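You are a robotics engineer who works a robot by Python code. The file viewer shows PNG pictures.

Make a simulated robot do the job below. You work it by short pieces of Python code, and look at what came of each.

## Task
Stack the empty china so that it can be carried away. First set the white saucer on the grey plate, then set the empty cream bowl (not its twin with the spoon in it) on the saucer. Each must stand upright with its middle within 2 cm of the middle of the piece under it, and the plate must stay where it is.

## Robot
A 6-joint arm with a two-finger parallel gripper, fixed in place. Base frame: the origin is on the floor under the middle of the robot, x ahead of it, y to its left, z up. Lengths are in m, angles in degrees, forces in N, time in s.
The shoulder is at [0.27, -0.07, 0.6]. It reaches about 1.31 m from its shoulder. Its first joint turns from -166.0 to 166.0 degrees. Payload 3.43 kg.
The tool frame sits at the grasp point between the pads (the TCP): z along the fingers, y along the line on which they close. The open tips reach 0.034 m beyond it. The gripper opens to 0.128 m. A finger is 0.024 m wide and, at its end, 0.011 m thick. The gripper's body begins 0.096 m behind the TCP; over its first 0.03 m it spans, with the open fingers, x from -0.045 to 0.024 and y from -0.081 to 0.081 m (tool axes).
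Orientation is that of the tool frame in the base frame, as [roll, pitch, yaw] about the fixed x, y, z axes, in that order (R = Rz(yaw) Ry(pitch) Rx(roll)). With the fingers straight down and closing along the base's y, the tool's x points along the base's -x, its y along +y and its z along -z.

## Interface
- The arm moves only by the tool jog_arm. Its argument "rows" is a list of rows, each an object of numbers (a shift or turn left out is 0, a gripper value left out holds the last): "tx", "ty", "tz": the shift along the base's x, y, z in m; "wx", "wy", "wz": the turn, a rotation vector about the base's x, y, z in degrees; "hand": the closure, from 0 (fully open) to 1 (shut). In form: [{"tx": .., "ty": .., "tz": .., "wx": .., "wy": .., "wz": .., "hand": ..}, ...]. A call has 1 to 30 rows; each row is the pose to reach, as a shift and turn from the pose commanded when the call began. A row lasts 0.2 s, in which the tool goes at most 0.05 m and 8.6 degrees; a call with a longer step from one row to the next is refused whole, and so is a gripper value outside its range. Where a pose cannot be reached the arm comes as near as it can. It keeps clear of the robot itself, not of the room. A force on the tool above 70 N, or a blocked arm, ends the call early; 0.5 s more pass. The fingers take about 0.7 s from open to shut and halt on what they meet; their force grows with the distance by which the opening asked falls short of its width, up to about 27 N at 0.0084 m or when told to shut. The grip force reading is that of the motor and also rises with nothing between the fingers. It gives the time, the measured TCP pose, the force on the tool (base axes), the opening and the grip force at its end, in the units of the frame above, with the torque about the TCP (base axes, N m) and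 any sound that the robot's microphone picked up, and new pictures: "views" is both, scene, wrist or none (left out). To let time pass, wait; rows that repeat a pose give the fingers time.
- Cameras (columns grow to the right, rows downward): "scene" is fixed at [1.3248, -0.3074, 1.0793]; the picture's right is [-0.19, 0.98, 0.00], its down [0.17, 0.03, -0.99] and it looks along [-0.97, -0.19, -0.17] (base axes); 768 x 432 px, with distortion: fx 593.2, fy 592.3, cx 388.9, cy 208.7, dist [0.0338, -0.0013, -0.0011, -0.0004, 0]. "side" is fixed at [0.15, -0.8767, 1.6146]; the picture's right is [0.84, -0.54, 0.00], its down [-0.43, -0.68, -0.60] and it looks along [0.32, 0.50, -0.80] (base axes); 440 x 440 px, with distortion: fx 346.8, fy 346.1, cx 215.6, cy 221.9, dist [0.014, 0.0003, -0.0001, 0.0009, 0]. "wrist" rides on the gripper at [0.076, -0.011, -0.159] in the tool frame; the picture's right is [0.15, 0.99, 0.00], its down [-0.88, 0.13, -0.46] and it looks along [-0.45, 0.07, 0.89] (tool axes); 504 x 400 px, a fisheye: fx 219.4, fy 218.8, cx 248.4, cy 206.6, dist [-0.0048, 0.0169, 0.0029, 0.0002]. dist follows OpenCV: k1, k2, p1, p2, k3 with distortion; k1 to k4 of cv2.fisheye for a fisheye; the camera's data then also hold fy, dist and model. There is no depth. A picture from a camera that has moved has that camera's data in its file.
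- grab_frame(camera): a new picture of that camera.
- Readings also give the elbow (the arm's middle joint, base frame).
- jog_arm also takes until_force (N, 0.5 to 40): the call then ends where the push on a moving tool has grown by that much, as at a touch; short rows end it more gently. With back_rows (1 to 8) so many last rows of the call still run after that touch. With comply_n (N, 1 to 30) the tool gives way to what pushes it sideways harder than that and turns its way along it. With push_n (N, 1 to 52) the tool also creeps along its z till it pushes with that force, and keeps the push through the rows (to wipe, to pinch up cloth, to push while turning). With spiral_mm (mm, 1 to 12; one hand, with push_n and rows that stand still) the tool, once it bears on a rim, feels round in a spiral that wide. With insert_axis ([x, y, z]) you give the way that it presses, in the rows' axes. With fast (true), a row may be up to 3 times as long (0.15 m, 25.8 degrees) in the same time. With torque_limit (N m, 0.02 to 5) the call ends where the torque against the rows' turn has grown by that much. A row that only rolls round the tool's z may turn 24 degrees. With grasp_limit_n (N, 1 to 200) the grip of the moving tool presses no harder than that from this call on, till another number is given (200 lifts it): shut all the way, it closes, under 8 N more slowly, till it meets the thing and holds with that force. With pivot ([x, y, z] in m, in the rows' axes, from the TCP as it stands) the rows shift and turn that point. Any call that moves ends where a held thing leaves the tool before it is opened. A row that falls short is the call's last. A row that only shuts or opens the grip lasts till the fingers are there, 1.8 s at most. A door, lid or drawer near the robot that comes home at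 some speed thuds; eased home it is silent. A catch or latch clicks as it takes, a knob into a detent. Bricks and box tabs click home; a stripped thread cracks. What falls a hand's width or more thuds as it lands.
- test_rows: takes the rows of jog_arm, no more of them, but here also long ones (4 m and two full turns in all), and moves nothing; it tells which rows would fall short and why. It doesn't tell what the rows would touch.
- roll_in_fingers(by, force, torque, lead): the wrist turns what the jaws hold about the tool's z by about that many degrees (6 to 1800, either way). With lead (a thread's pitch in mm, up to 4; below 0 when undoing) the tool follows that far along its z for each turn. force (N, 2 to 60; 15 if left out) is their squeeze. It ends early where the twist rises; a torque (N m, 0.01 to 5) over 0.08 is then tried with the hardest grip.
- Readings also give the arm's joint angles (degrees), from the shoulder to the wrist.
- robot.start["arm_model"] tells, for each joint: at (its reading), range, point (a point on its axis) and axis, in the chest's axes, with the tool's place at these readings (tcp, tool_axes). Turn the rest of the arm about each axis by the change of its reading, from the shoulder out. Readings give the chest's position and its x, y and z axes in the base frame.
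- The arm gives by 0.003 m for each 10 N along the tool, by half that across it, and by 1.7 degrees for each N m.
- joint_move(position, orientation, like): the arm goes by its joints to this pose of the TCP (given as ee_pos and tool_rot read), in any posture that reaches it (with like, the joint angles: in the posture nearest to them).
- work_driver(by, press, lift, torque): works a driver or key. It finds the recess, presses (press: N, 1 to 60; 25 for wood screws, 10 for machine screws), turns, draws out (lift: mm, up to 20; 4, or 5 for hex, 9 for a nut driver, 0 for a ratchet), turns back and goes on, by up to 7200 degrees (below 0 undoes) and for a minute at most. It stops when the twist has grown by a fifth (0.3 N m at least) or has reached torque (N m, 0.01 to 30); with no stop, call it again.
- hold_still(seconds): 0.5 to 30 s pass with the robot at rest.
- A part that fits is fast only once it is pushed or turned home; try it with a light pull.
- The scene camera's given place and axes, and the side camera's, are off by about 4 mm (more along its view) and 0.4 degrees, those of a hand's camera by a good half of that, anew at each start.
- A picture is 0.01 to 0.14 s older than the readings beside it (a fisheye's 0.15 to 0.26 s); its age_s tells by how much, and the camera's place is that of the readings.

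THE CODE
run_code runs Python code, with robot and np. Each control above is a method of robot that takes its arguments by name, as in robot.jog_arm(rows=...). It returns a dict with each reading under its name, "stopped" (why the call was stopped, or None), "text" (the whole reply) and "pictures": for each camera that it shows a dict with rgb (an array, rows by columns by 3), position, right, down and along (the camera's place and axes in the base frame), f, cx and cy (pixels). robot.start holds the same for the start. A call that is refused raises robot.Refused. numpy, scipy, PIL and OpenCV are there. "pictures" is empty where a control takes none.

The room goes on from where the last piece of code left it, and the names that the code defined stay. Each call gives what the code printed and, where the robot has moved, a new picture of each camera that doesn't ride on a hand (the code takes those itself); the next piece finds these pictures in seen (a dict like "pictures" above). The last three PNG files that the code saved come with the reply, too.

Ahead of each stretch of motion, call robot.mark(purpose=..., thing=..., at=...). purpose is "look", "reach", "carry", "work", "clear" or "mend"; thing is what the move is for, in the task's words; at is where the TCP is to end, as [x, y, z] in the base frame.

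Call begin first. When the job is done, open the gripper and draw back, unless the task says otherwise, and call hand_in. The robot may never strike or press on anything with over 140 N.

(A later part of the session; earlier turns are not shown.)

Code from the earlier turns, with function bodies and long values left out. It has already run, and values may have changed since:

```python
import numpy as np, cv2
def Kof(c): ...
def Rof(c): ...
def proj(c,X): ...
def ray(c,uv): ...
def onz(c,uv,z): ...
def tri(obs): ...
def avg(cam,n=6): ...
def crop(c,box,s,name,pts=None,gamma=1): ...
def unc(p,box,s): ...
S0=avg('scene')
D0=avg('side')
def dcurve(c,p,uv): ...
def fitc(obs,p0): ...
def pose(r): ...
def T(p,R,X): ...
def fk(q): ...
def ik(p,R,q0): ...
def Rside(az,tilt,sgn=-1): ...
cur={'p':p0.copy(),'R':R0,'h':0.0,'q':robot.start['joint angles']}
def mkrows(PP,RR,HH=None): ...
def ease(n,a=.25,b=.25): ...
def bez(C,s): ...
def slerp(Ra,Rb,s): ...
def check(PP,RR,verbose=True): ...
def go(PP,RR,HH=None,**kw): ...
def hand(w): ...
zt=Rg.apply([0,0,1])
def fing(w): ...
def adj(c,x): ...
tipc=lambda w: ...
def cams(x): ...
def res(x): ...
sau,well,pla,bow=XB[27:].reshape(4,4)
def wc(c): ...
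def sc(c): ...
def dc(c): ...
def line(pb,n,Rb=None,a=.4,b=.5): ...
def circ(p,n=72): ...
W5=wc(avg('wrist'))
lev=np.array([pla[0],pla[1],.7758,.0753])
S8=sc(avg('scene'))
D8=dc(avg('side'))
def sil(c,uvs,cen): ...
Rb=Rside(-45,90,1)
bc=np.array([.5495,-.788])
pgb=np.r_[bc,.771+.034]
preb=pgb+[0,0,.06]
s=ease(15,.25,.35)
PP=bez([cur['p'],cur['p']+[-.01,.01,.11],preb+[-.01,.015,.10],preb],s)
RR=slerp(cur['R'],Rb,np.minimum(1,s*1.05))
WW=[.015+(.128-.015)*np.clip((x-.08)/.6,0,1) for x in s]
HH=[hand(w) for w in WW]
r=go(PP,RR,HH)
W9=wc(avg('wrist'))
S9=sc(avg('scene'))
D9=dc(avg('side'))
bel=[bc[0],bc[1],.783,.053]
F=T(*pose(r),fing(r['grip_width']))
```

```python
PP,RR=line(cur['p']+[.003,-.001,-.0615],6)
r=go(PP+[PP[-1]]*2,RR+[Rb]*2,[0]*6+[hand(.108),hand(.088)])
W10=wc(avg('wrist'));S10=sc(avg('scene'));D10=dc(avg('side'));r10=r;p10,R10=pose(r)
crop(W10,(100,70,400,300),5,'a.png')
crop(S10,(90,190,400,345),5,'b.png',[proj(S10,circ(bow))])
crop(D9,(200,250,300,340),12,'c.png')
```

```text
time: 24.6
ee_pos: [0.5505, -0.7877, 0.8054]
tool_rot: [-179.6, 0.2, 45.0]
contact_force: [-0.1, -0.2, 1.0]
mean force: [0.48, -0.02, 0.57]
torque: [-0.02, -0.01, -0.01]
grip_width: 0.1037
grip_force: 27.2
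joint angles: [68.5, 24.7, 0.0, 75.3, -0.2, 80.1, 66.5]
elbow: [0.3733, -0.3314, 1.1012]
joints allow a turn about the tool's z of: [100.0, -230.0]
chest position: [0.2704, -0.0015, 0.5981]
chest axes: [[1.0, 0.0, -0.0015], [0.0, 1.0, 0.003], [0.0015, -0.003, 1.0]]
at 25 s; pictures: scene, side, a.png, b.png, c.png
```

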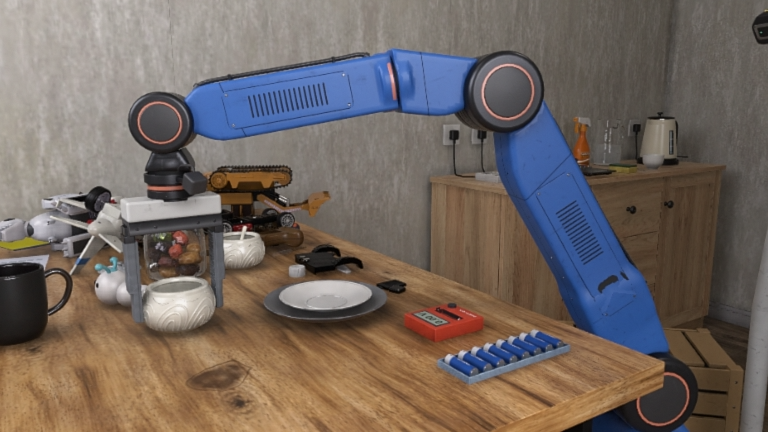

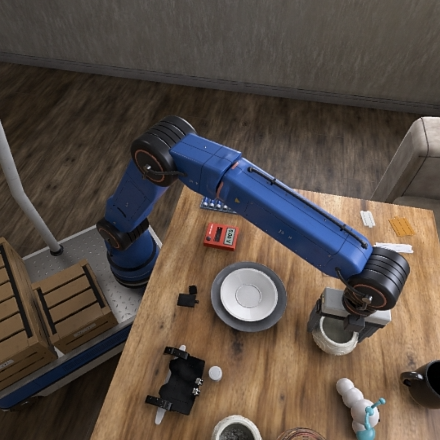

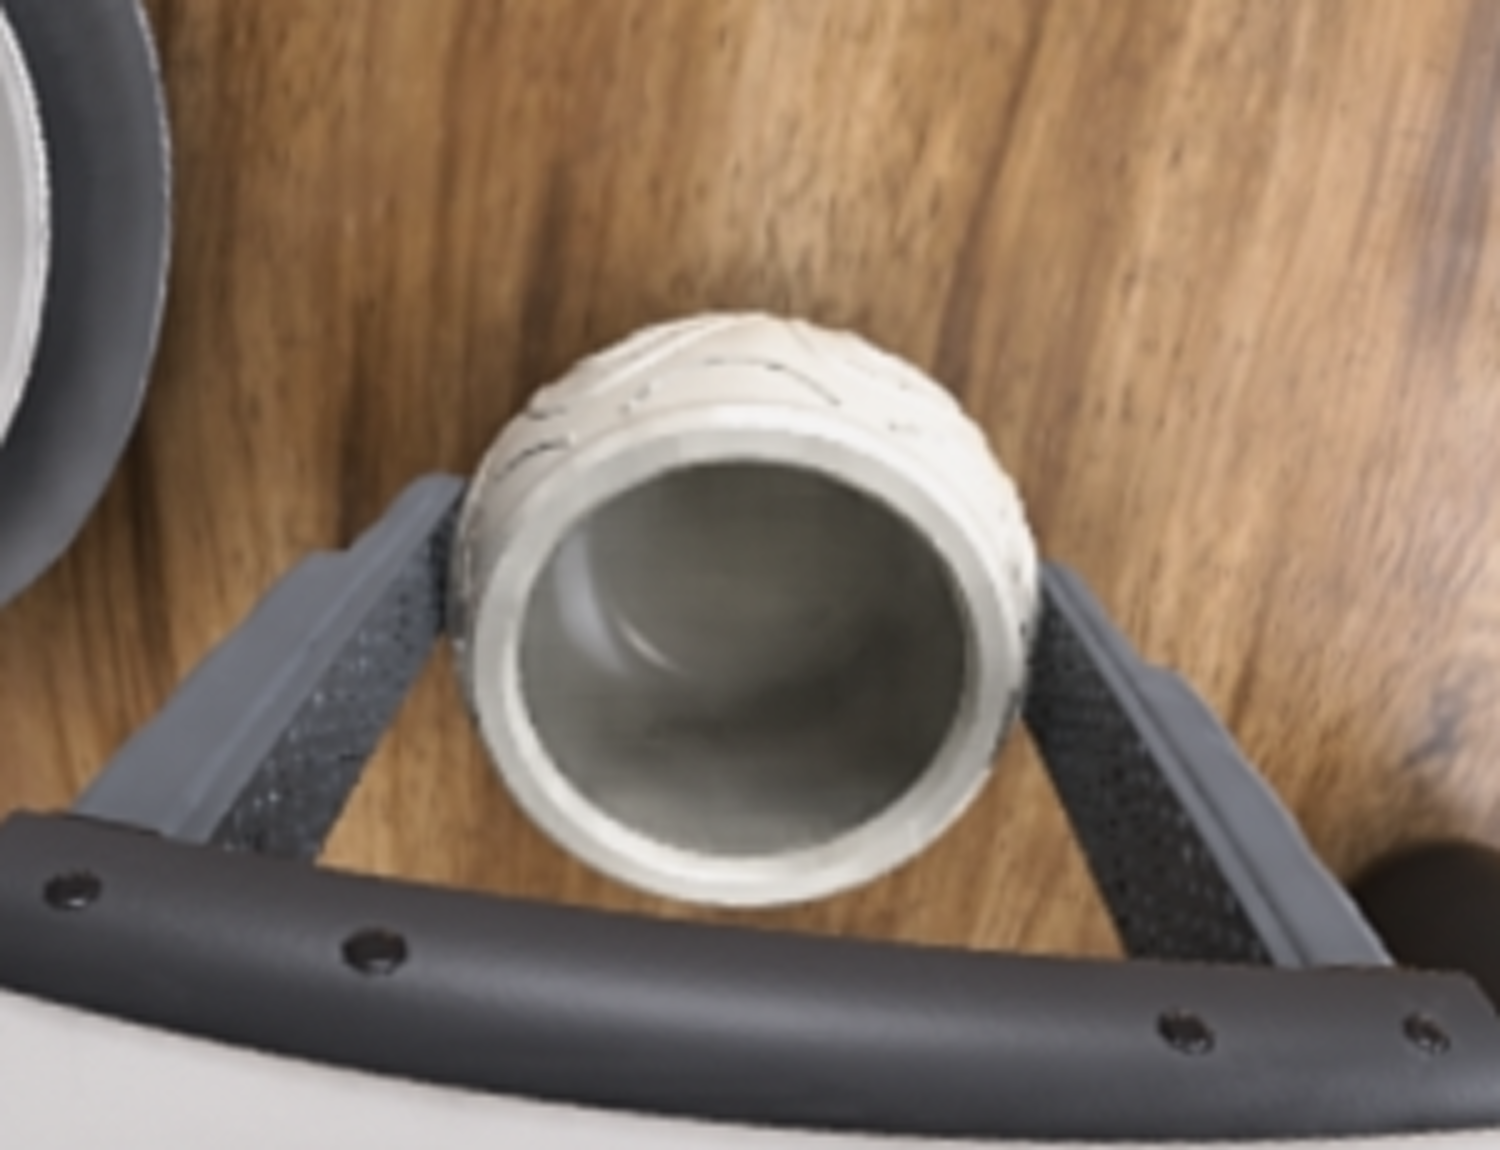

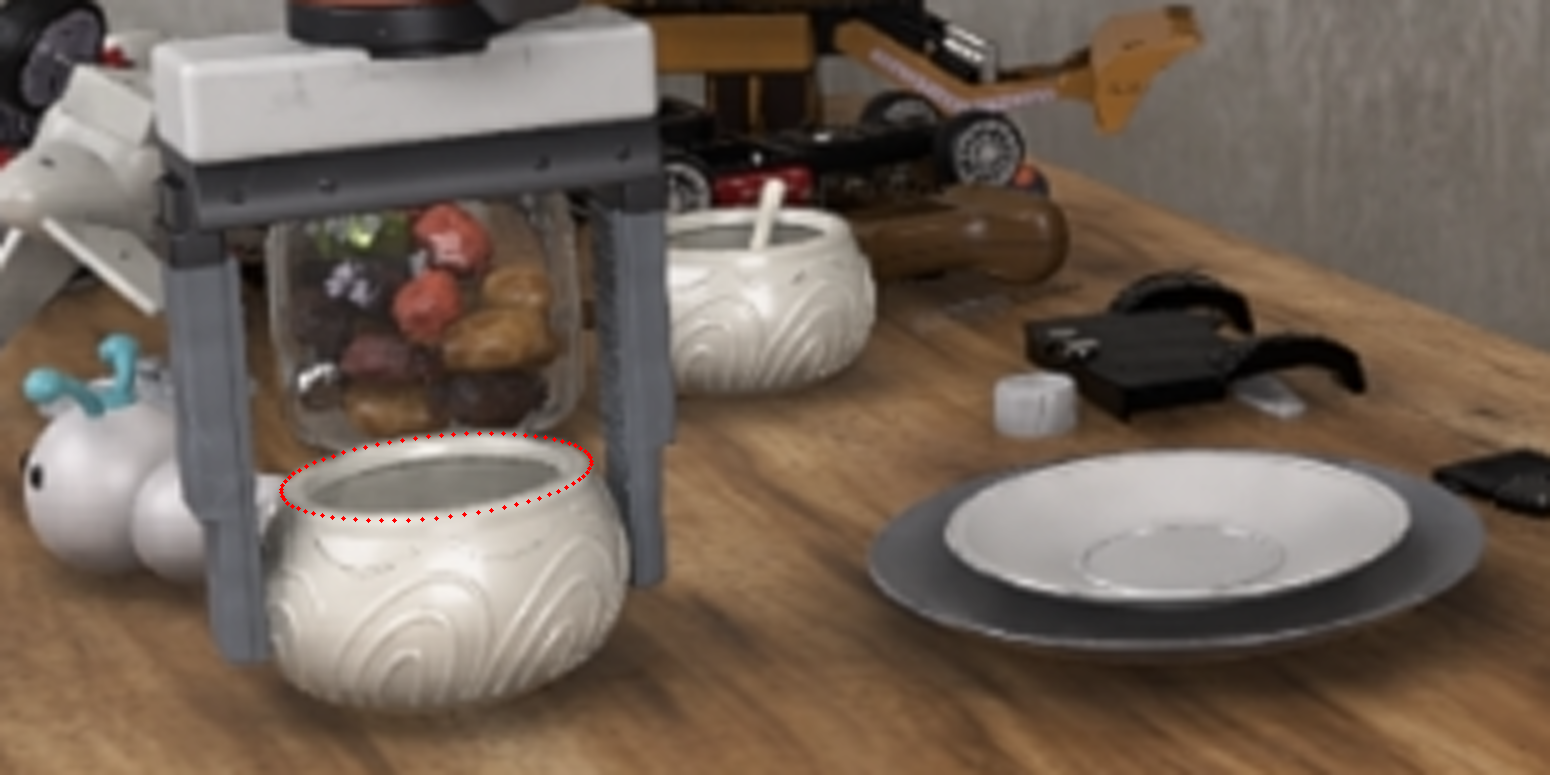

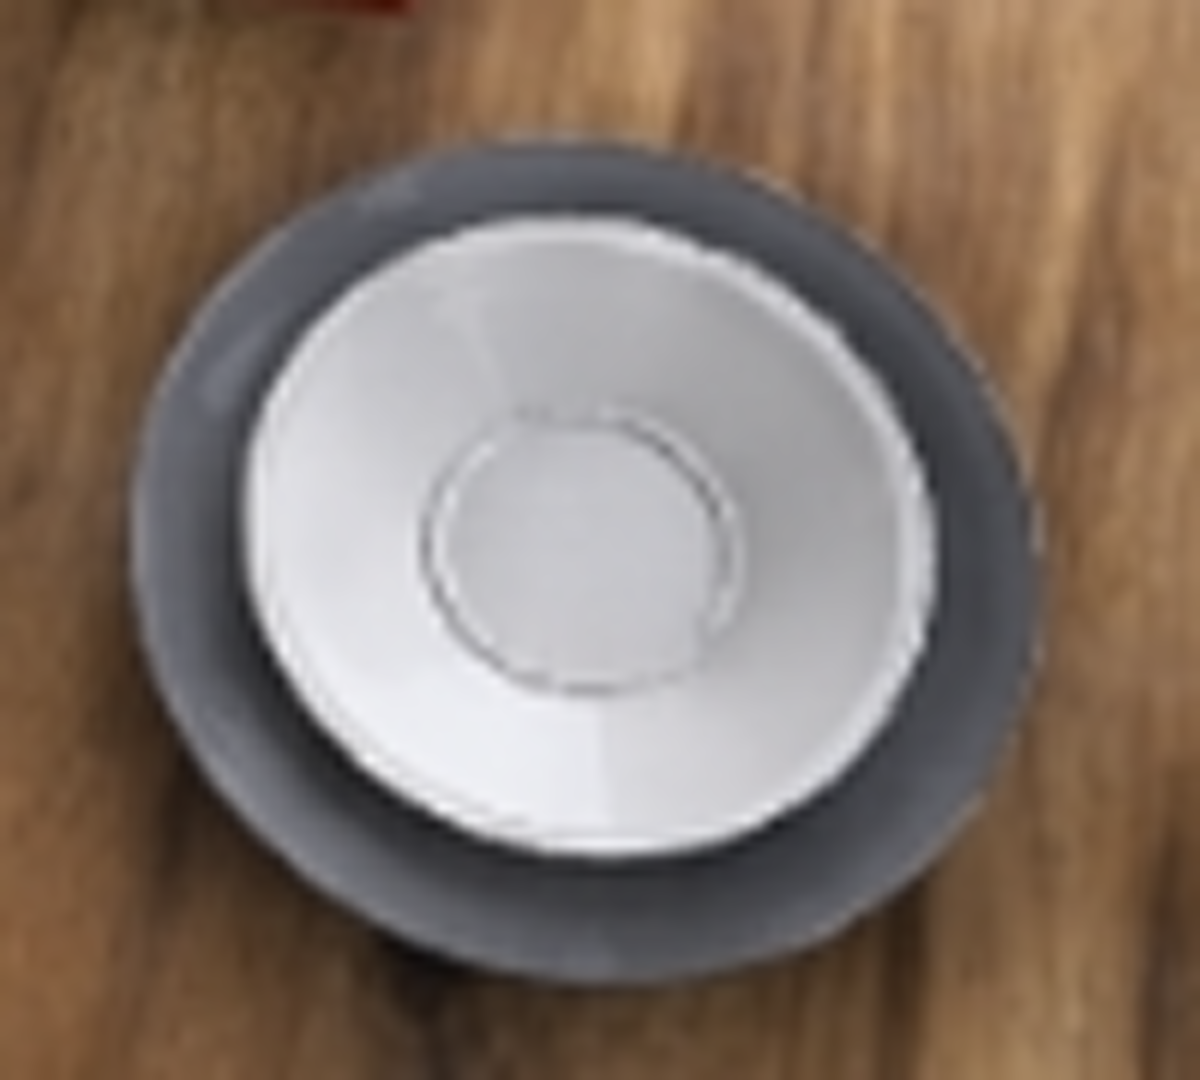

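```python
s2D=unc([(240,510),(285,365),(400,255),(560,213),(720,252),(870,385),(938,560),(890,720),(770,825),(610,858),(440,810),(300,680)],(200,250),12)
s2S=unc([(944,535),(1000,488),(1100,460),(1220,450),(1340,468),(1412,520),(1350,572),(1170,603),(1020,585)],(90,190),5)
p2D=unc([(130,520),(180,340),(330,195),(550,135),(780,190),(960,360),(1043,590),(985,800),(820,945),(610,988),(380,925),(195,740)],(200,250),12)
p2S=unc([(867,565),(920,505),(1440,490),(1487,540),(1420,605),(1180,648),(950,620)],(90,190),5)
sau2,e=fitc([(D9,s2D),(S10,s2S)],lev);print(sau2,e)
pla2,e=fitc([(D9,p2D),(S10,p2S)],pla);print(pla2,e,pla)
iW=unc([(518,650),(560,545),(650,480),(750,461),(870,495),(945,570),(968,660),(930,770),(840,840),(740,860),(620,825),(545,745)],(100,70),5)
X=onz(W10,iW,.812);A=np.c_[2*X[:,:2],np.ones(len(X))];k=np.linalg.lstsq(A,(X[:,:2]**2).sum(1),rcond=None)[0];print('bowl centre',k[:2],np.sqrt(k[2]+k[0]**2+k[1]**2),p10)
bcen=(k[:2]+bc)/2
pab=cur['p']+np.r_[sau2[:2]-bcen,.025]
s=ease(15,.3,.35)
PP=bez([cur['p'],cur['p']+[0,0,.085],pab+[0,0,.06],pab],s);RR=[Rb]*len(s)
for p in PP: print(p,'base z',round(p[2]-cur['p'][2]+.7505,3),'dist',np.linalg.norm(p[:2]-pab[:2]).round(3))
assert np.linalg.norm(k[:2]-bc)<.005 and np.linalg.norm(sau2[:2]-pla[:2])<.006
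robot.mark(purpose='carry',thing='empty cream bowl',at=[float(x) for x in pab-[0,0,.013]])
r=go(PP,RR)
W11=wc(avg('wrist'));S11=sc(avg('scene'));D11=dc(avg('side'));r11=r;p11,R11=pose(r)
bt=np.array([sau2[0],sau2[1],bow[2]+p11[2]-p10[2],bow[3]])
crop(W11,(100,50,400,300),4,'a.png',[proj(W11,circ(bt)),proj(W11,circ(sau2))])
crop(S11,(250,205,410,335),8,'b.png',[proj(S11,circ(bt)),proj(S11,circ(sau2))])
crop(D11,(200,230,300,340),10,'c.png',[proj(D11,circ(bt)),proj(D11,circ(sau2))])
```

```text
[ 0.4377 -0.5931  0.776   0.0754] 0.4235647714398071
[ 0.4372 -0.5932  0.7697  0.0997] 0.43455632725428056 [ 0.4384 -0.5945  0.7697  0.0995]
bowl centre [ 0.5516 -0.7874] 0.03482907852268478 [ 0.5505 -0.7877  0.8054]
[ 0.5524 -0.7888  0.8076] base z 0.755 dist 0.225
[ 0.5511 -0.7866  0.8192] base z 0.766 dist 0.222
[ 0.5463 -0.7784  0.8346] base z 0.782 dist 0.213
[ 0.5377 -0.7634  0.8486] base z 0.796 dist 0.195
[ 0.5269 -0.7448  0.8587] base z 0.806 dist 0.174
[ 0.5154 -0.7251  0.8652] base z 0.812 dist 0.151
[ 0.5037 -0.7048  0.8691] base z 0.816 dist 0.128
[ 0.4918 -0.6843  0.8707] base z 0.818 dist 0.104
[ 0.4798 -0.6637  0.8702] base z 0.817 dist 0.08
[ 0.468  -0.6433  0.8673] base z 0.814 dist 0.057
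[ 0.4568 -0.6239  0.8615] base z 0.809 dist 0.034
[ 0.4474 -0.6079  0.8527] base z 0.8 dist 0.016
[ 0.4416 -0.5979  0.8416] base z 0.789 dist 0.004
[ 0.4398 -0.5946  0.832 ] base z 0.779 dist 0.0
[ 0.4396 -0.5944  0.8285] base z 0.776 dist 0.0
time: 27.9
ee_pos: [0.4391, -0.5938, 0.83]
tool_rot: [-179.5, 0.2, 45.0]
contact_force: [0.2, 0.5, -2.0]
torque: [0.03, 0.04, 0.03]
grip_width: 0.1038
grip_force: 27.2
joint angles: [72.1, 2.2, 0.0, 103.2, -0.3, 74.9, 63.0]
elbow: [0.2894, -0.129, 1.1689]
joints allow a turn about the tool's z of: [110.0, -230.0]
chest position: [0.2705, -0.0005, 0.5978]
chest axes: [[1.0, 0.0, -0.0013], [0.0, 1.0, 0.002], [0.0013, -0.002, 1.0]]
at 28 s; pictures: scene, side, a.png, b.png, c.png
```

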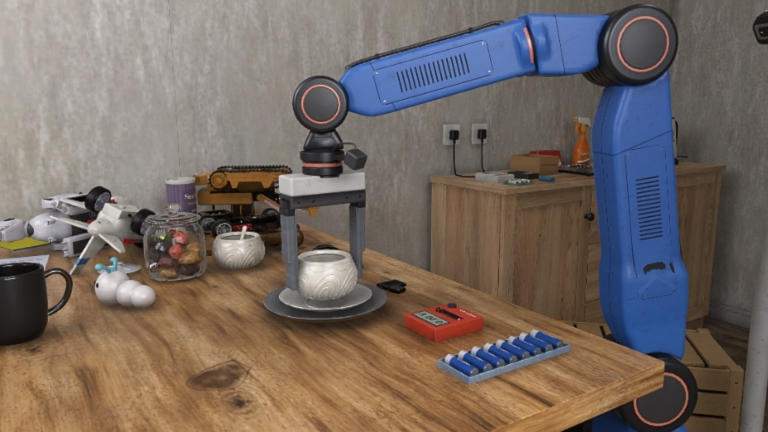

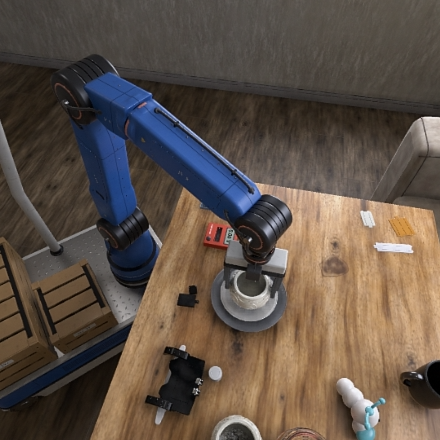

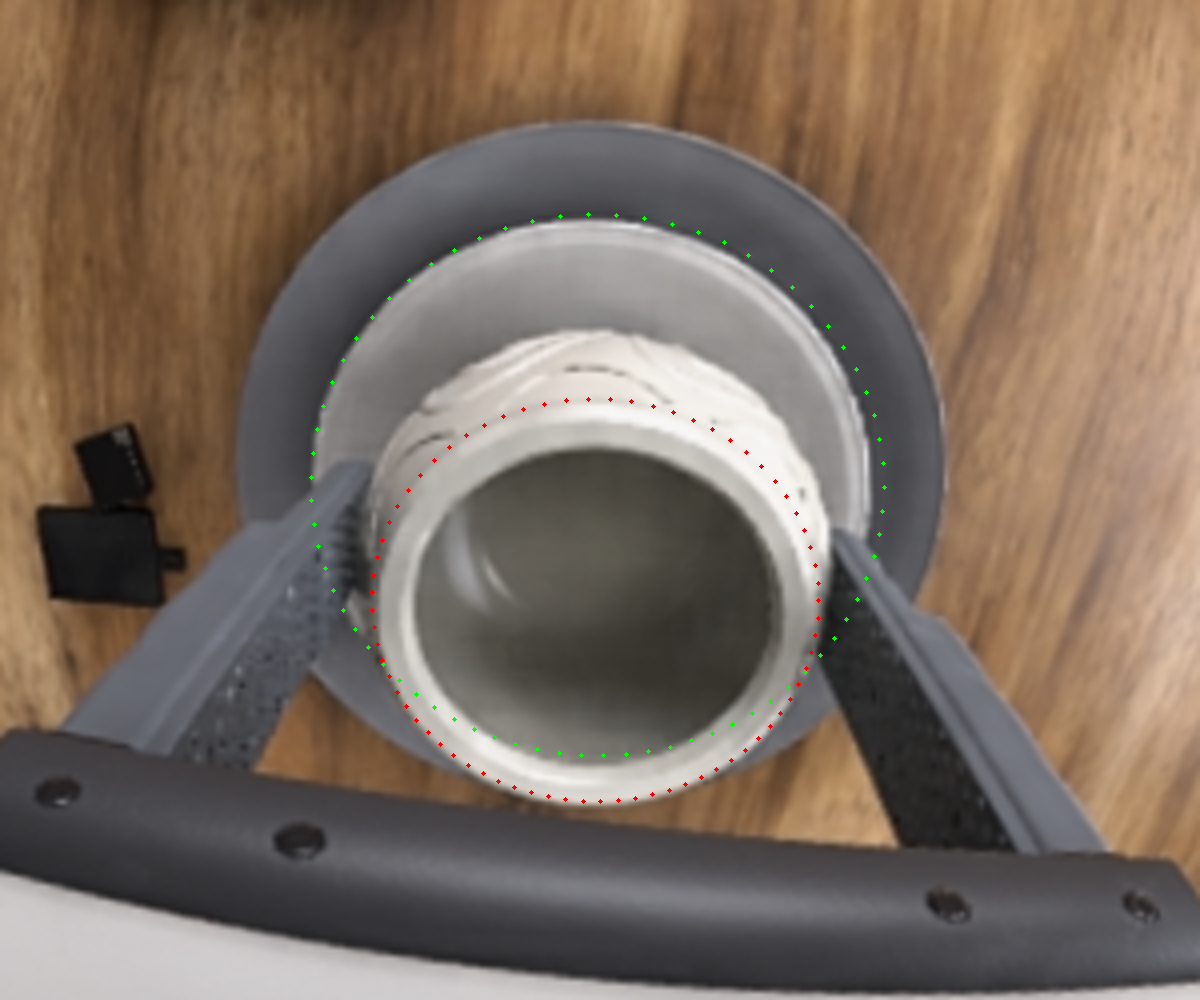

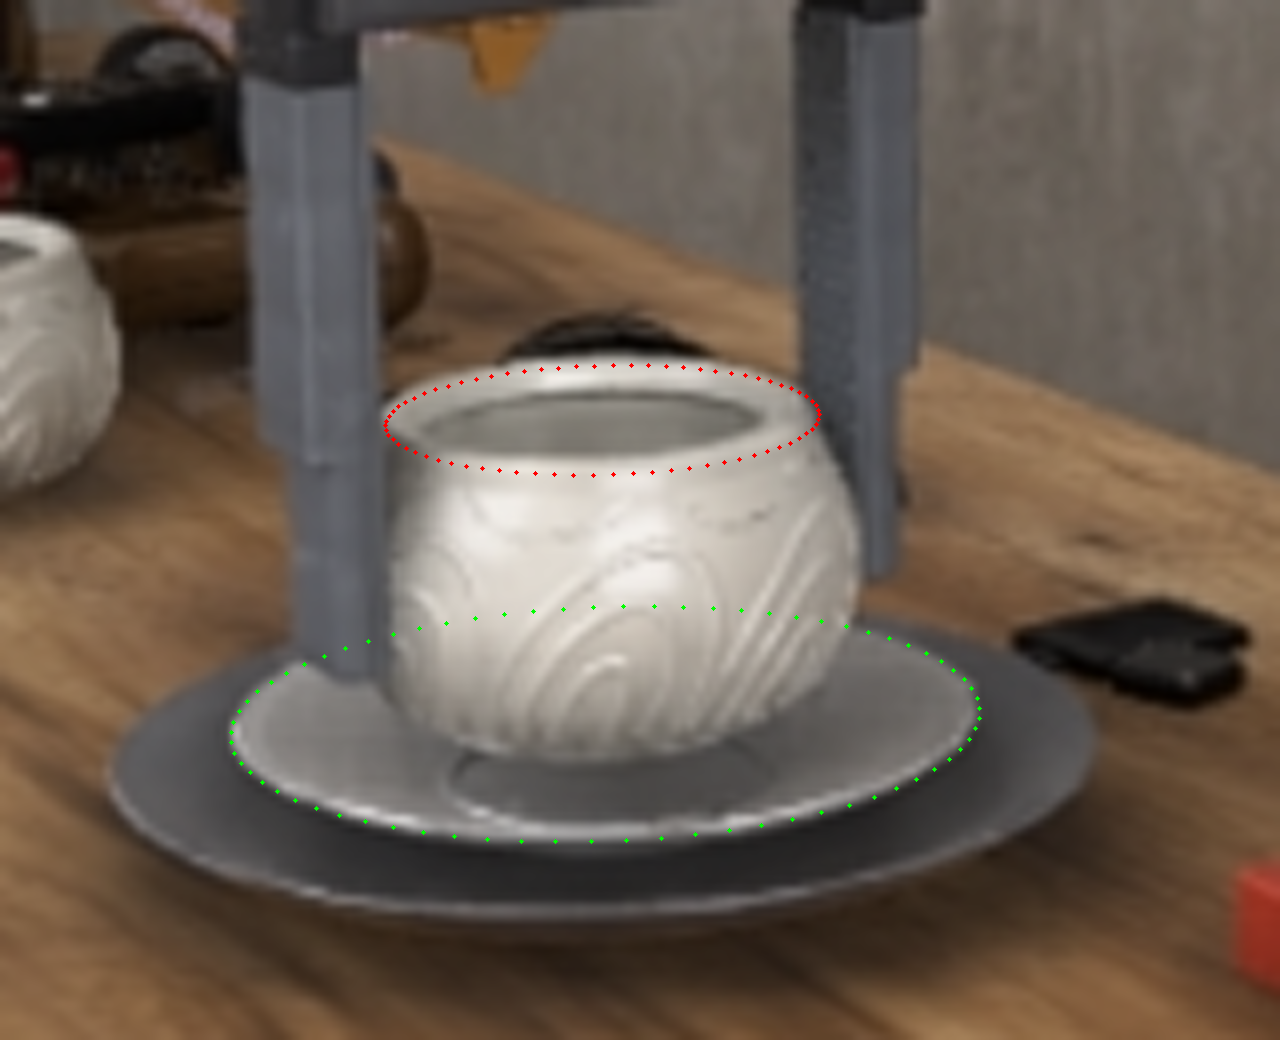

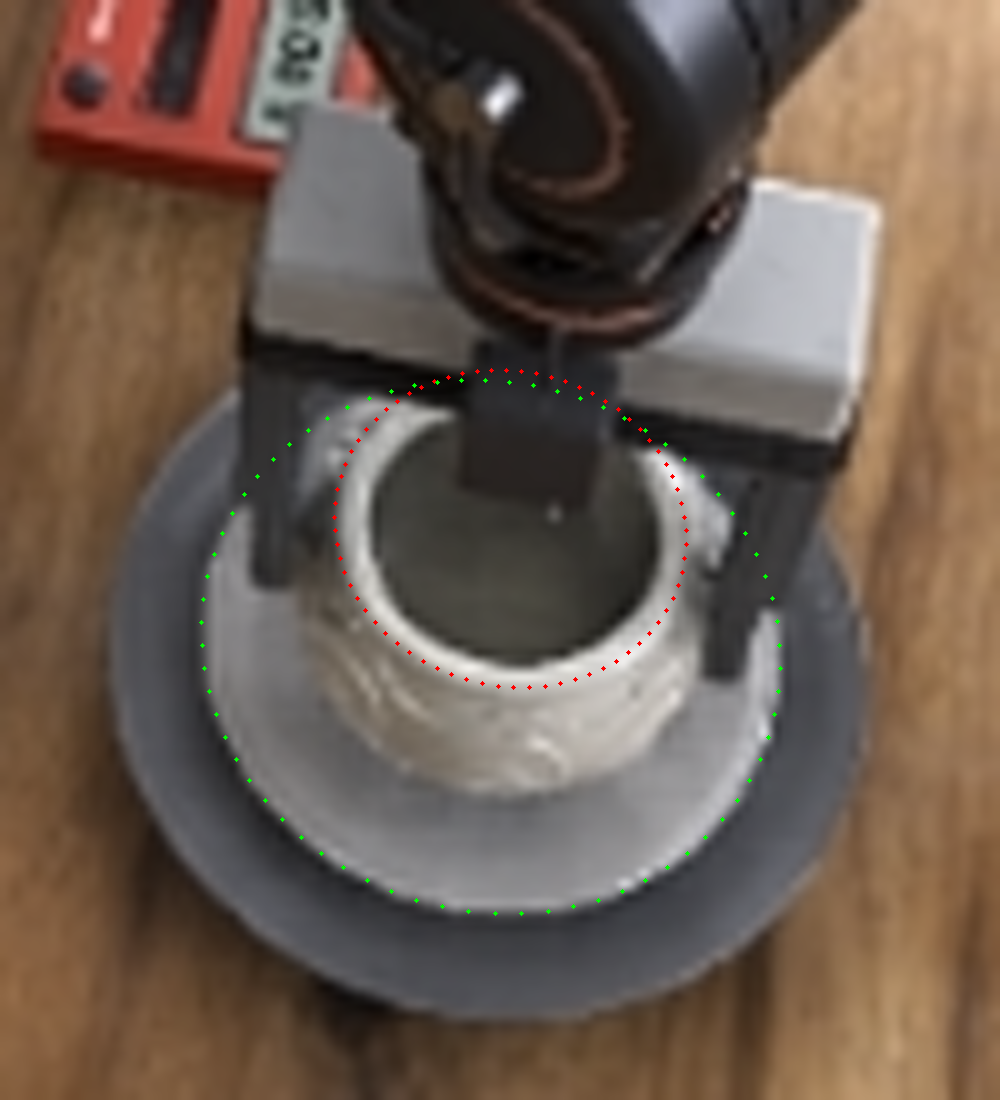

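```python
dz=[.003,.006,.009,.011,.0125,.014,.0155,.017]
PP=[cur['p']+np.r_[np.array([-.001,.0007])*min(1,d/.006),-d] for d in dz]
r=go(PP,[Rb]*len(PP),until_force=3)
S12=sc(avg('scene'))
crop(S12,(250,205,410,335),8,'b.png',[proj(S12,circ(sau2))])
```

```text
time: 29.9
ee_pos: [0.4368, -0.594, 0.8182]
tool_rot: [-179.5, 0.2, 45.0]
contact_force: [-0.1, -0.2, -2.3]
torque: [-0.01, 0.02, 0.0]
grip_width: 0.1038
grip_force: 27.2
joint angles: [72.3, 2.4, 0.0, 104.5, -0.3, 73.4, 62.8]
elbow: [0.2885, -0.1377, 1.1707]
joints allow a turn about the tool's z of: [110.0, -230.0]
chest position: [0.2705, -0.0005, 0.5978]
chest axes: [[1.0, 0.0, -0.0013], [0.0, 1.0, 0.002], [0.0013, -0.002, 1.0]]
stopped in row 8: the force on the tool changed by as much as was asked; the commanded pose now lies on the row's line, as far along as the tool got
at 30 s; pictures: scene, side, b.png
```

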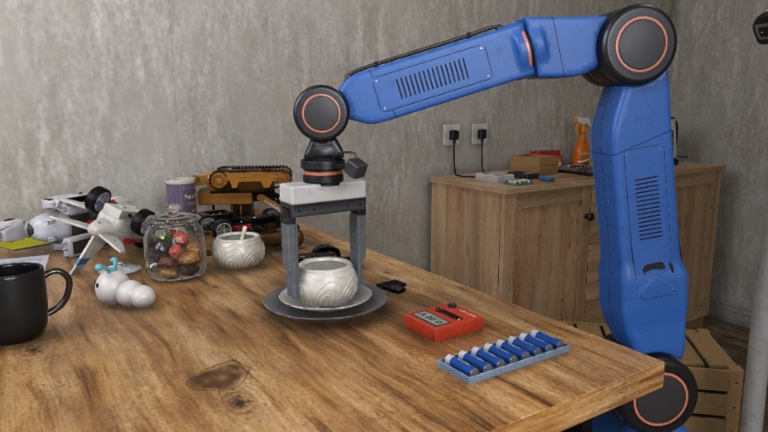

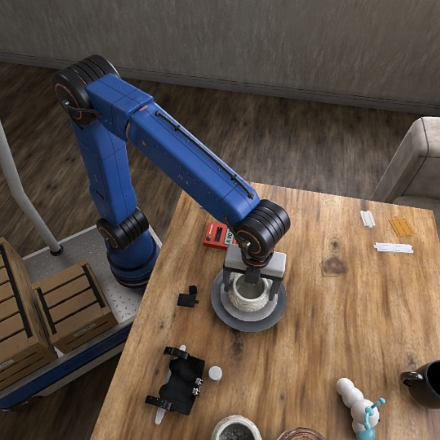

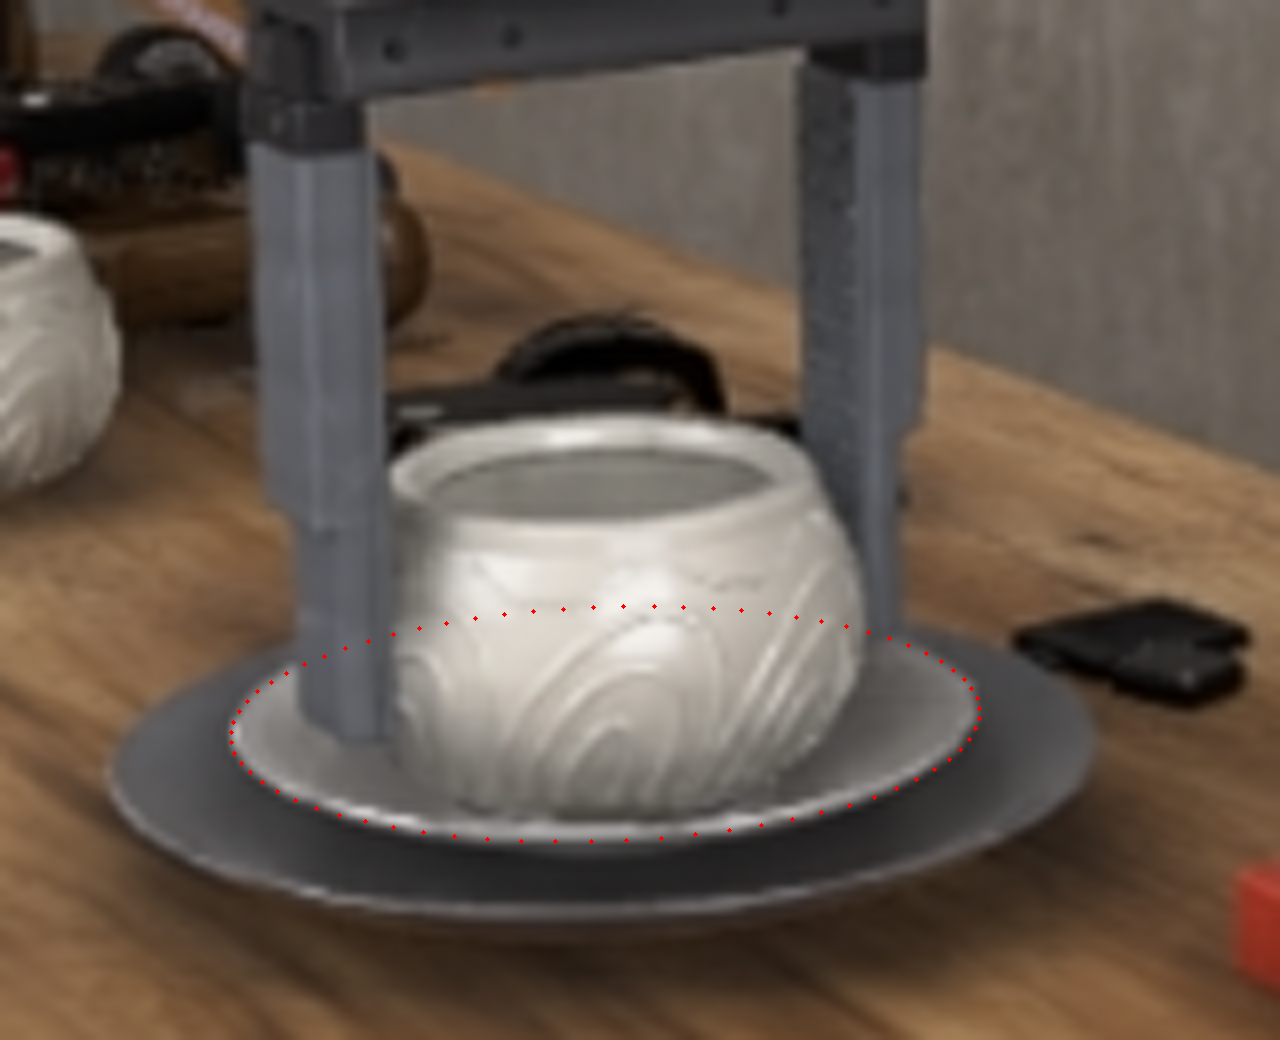

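```python
pd=cur['p']-[0,0,.0012]
pe=pd+[0,.04,.15]
robot.mark(purpose='clear',thing='empty cream bowl',at=[float(x) for x in pe])
r=go([pd,pd],[cur['R']]*2,[None,0.0])
assert r['grip_width']>.122
s=ease(8,.35,.4)
PP=bez([pd,pd+[0,0,.09],pd+[0,0,.12],pe],s)
r=go(PP,[cur['R']]*len(s))
W13=wc(avg('wrist'));S13=sc(avg('scene'));D13=dc(avg('side'))
bt=np.array([sau2[0],sau2[1],bow[2]+.012,bow[3]])
crop(W13,(150,70,400,270),5,'a.png',[proj(W13,circ(p)) for p in(bt,sau2,pla)])
crop(S13,(250,225,410,335),9,'b.png',[proj(S13,circ(p)) for p in(bt,sau2,pla)])
crop(D13,(200,245,300,340),11,'c.png',[proj(D13,circ(p)) for p in(bt,sau2,pla)])
```

```text
time: 30.8
ee_pos: [0.4371, -0.5922, 0.8172]
tool_rot: [-179.5, 0.2, 45.0]
contact_force: [-0.4, -0.2, 0.6]
torque: [0.02, -0.01, -0.02]
grip_width: 0.1278
grip_force: 0.1
joint angles: [72.3, 2.5, 0.0, 104.6, -0.3, 73.3, 62.9]
elbow: [0.2885, -0.1377, 1.1707]
joints allow a turn about the tool's z of: [110.0, -230.0]
chest position: [0.2704, -0.0004, 0.5979]
chest axes: [[1.0, 0.0, -0.0012], [0.0, 1.0, 0.0019], [0.0012, -0.0019, 1.0]]
time: 32.8
ee_pos: [0.4371, -0.5523, 0.9669]
tool_rot: [-179.5, 0.2, 45.0]
contact_force: [-0.4, 0.4, 0.3]
torque: [-0.02, 0.02, 0.0]
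grip_width: 0.1278
grip_force: 0.0
joint angles: [70.8, -2.3, 0.0, 92.0, -0.3, 90.6, 64.2]
elbow: [0.2763, -0.0929, 1.1754]
joints allow a turn about the tool's z of: [100.0, -230.0]
chest position: [0.2704, -0.0003, 0.5979]
chest axes: [[1.0, -0.0001, -0.0012], [0.0001, 1.0, 0.0016], [0.0012, -0.0016, 1.0]]
at 33 s; pictures: scene, side, a.png, b.png, c.png
```

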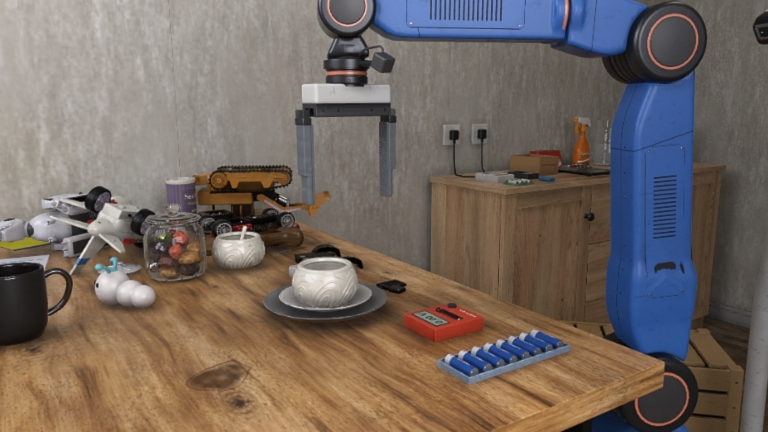

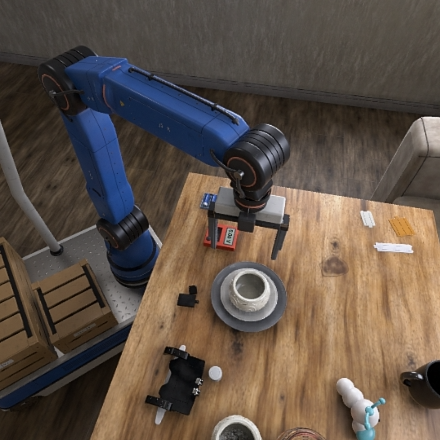

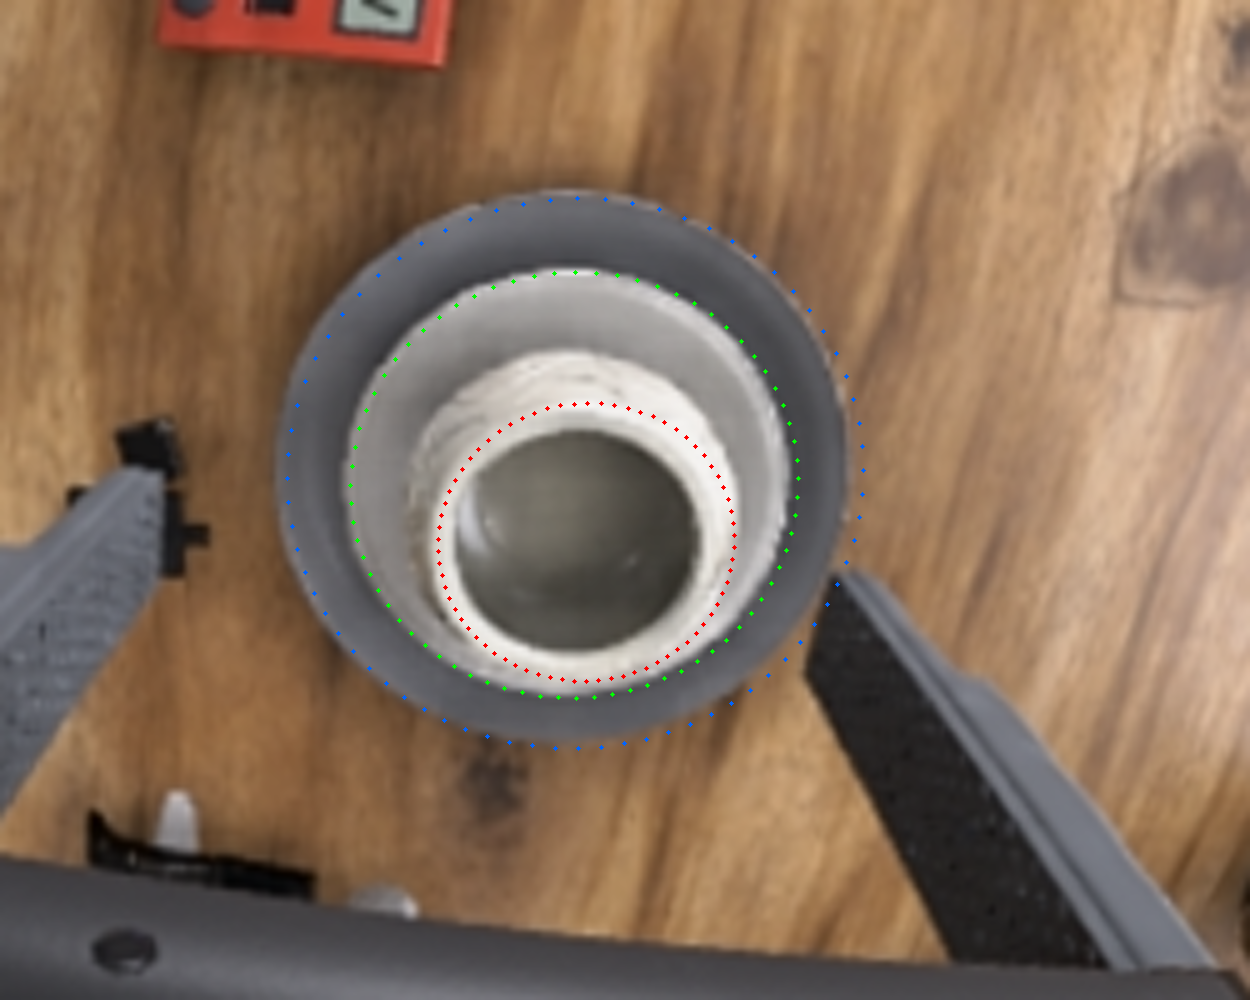

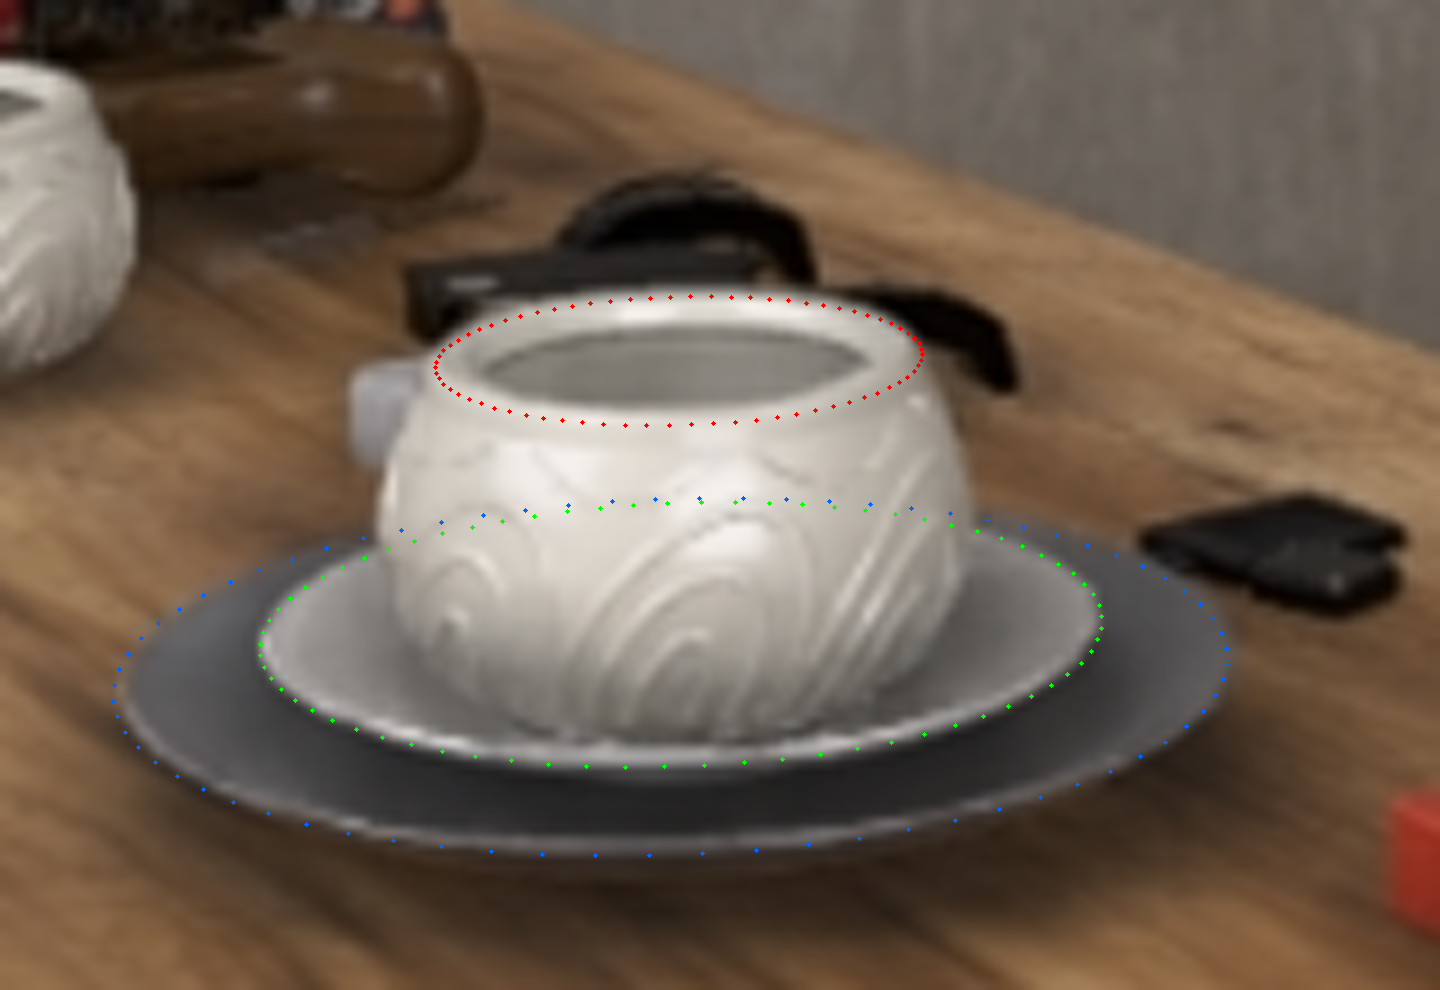

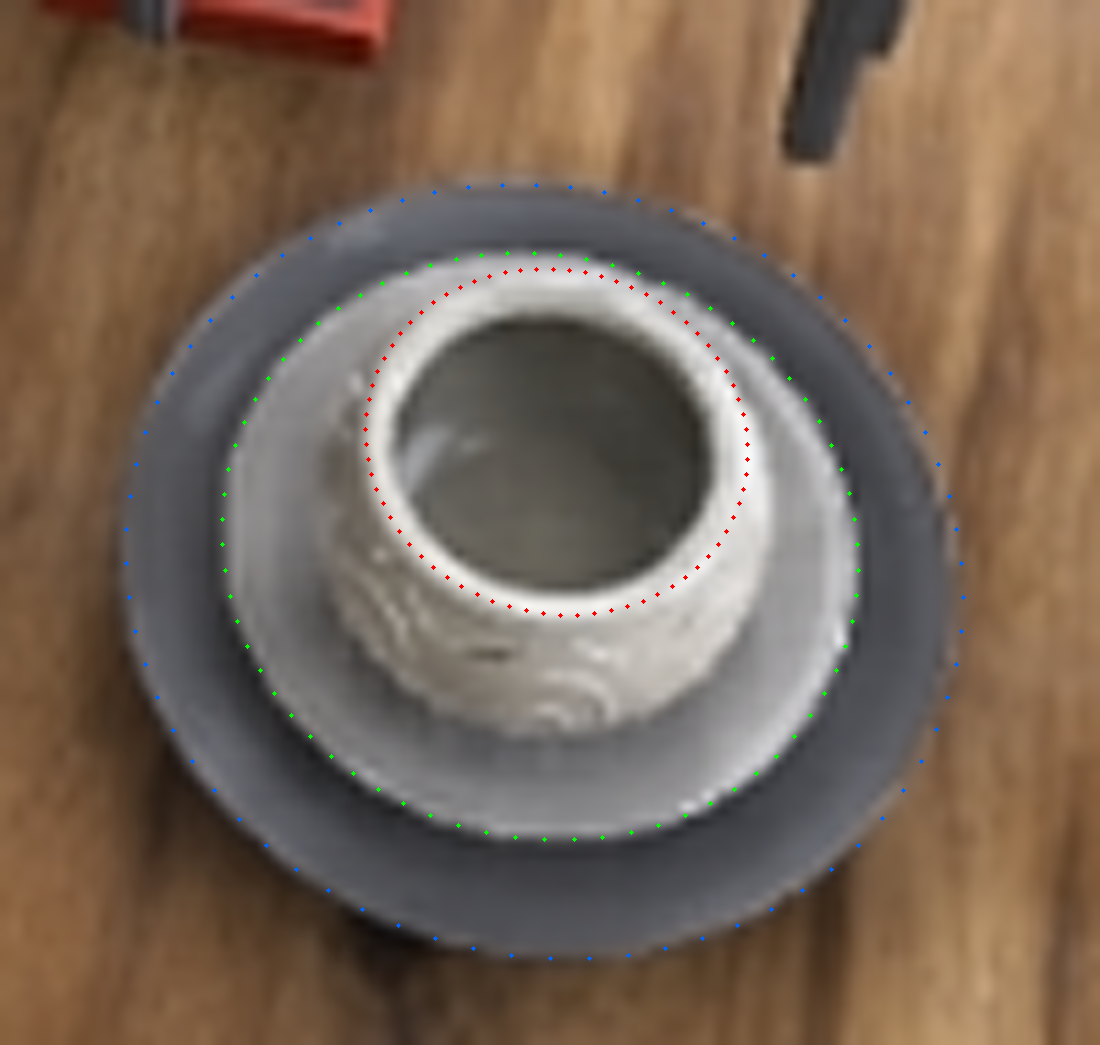

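Request:
hand_in()

```text
Handed in.
```

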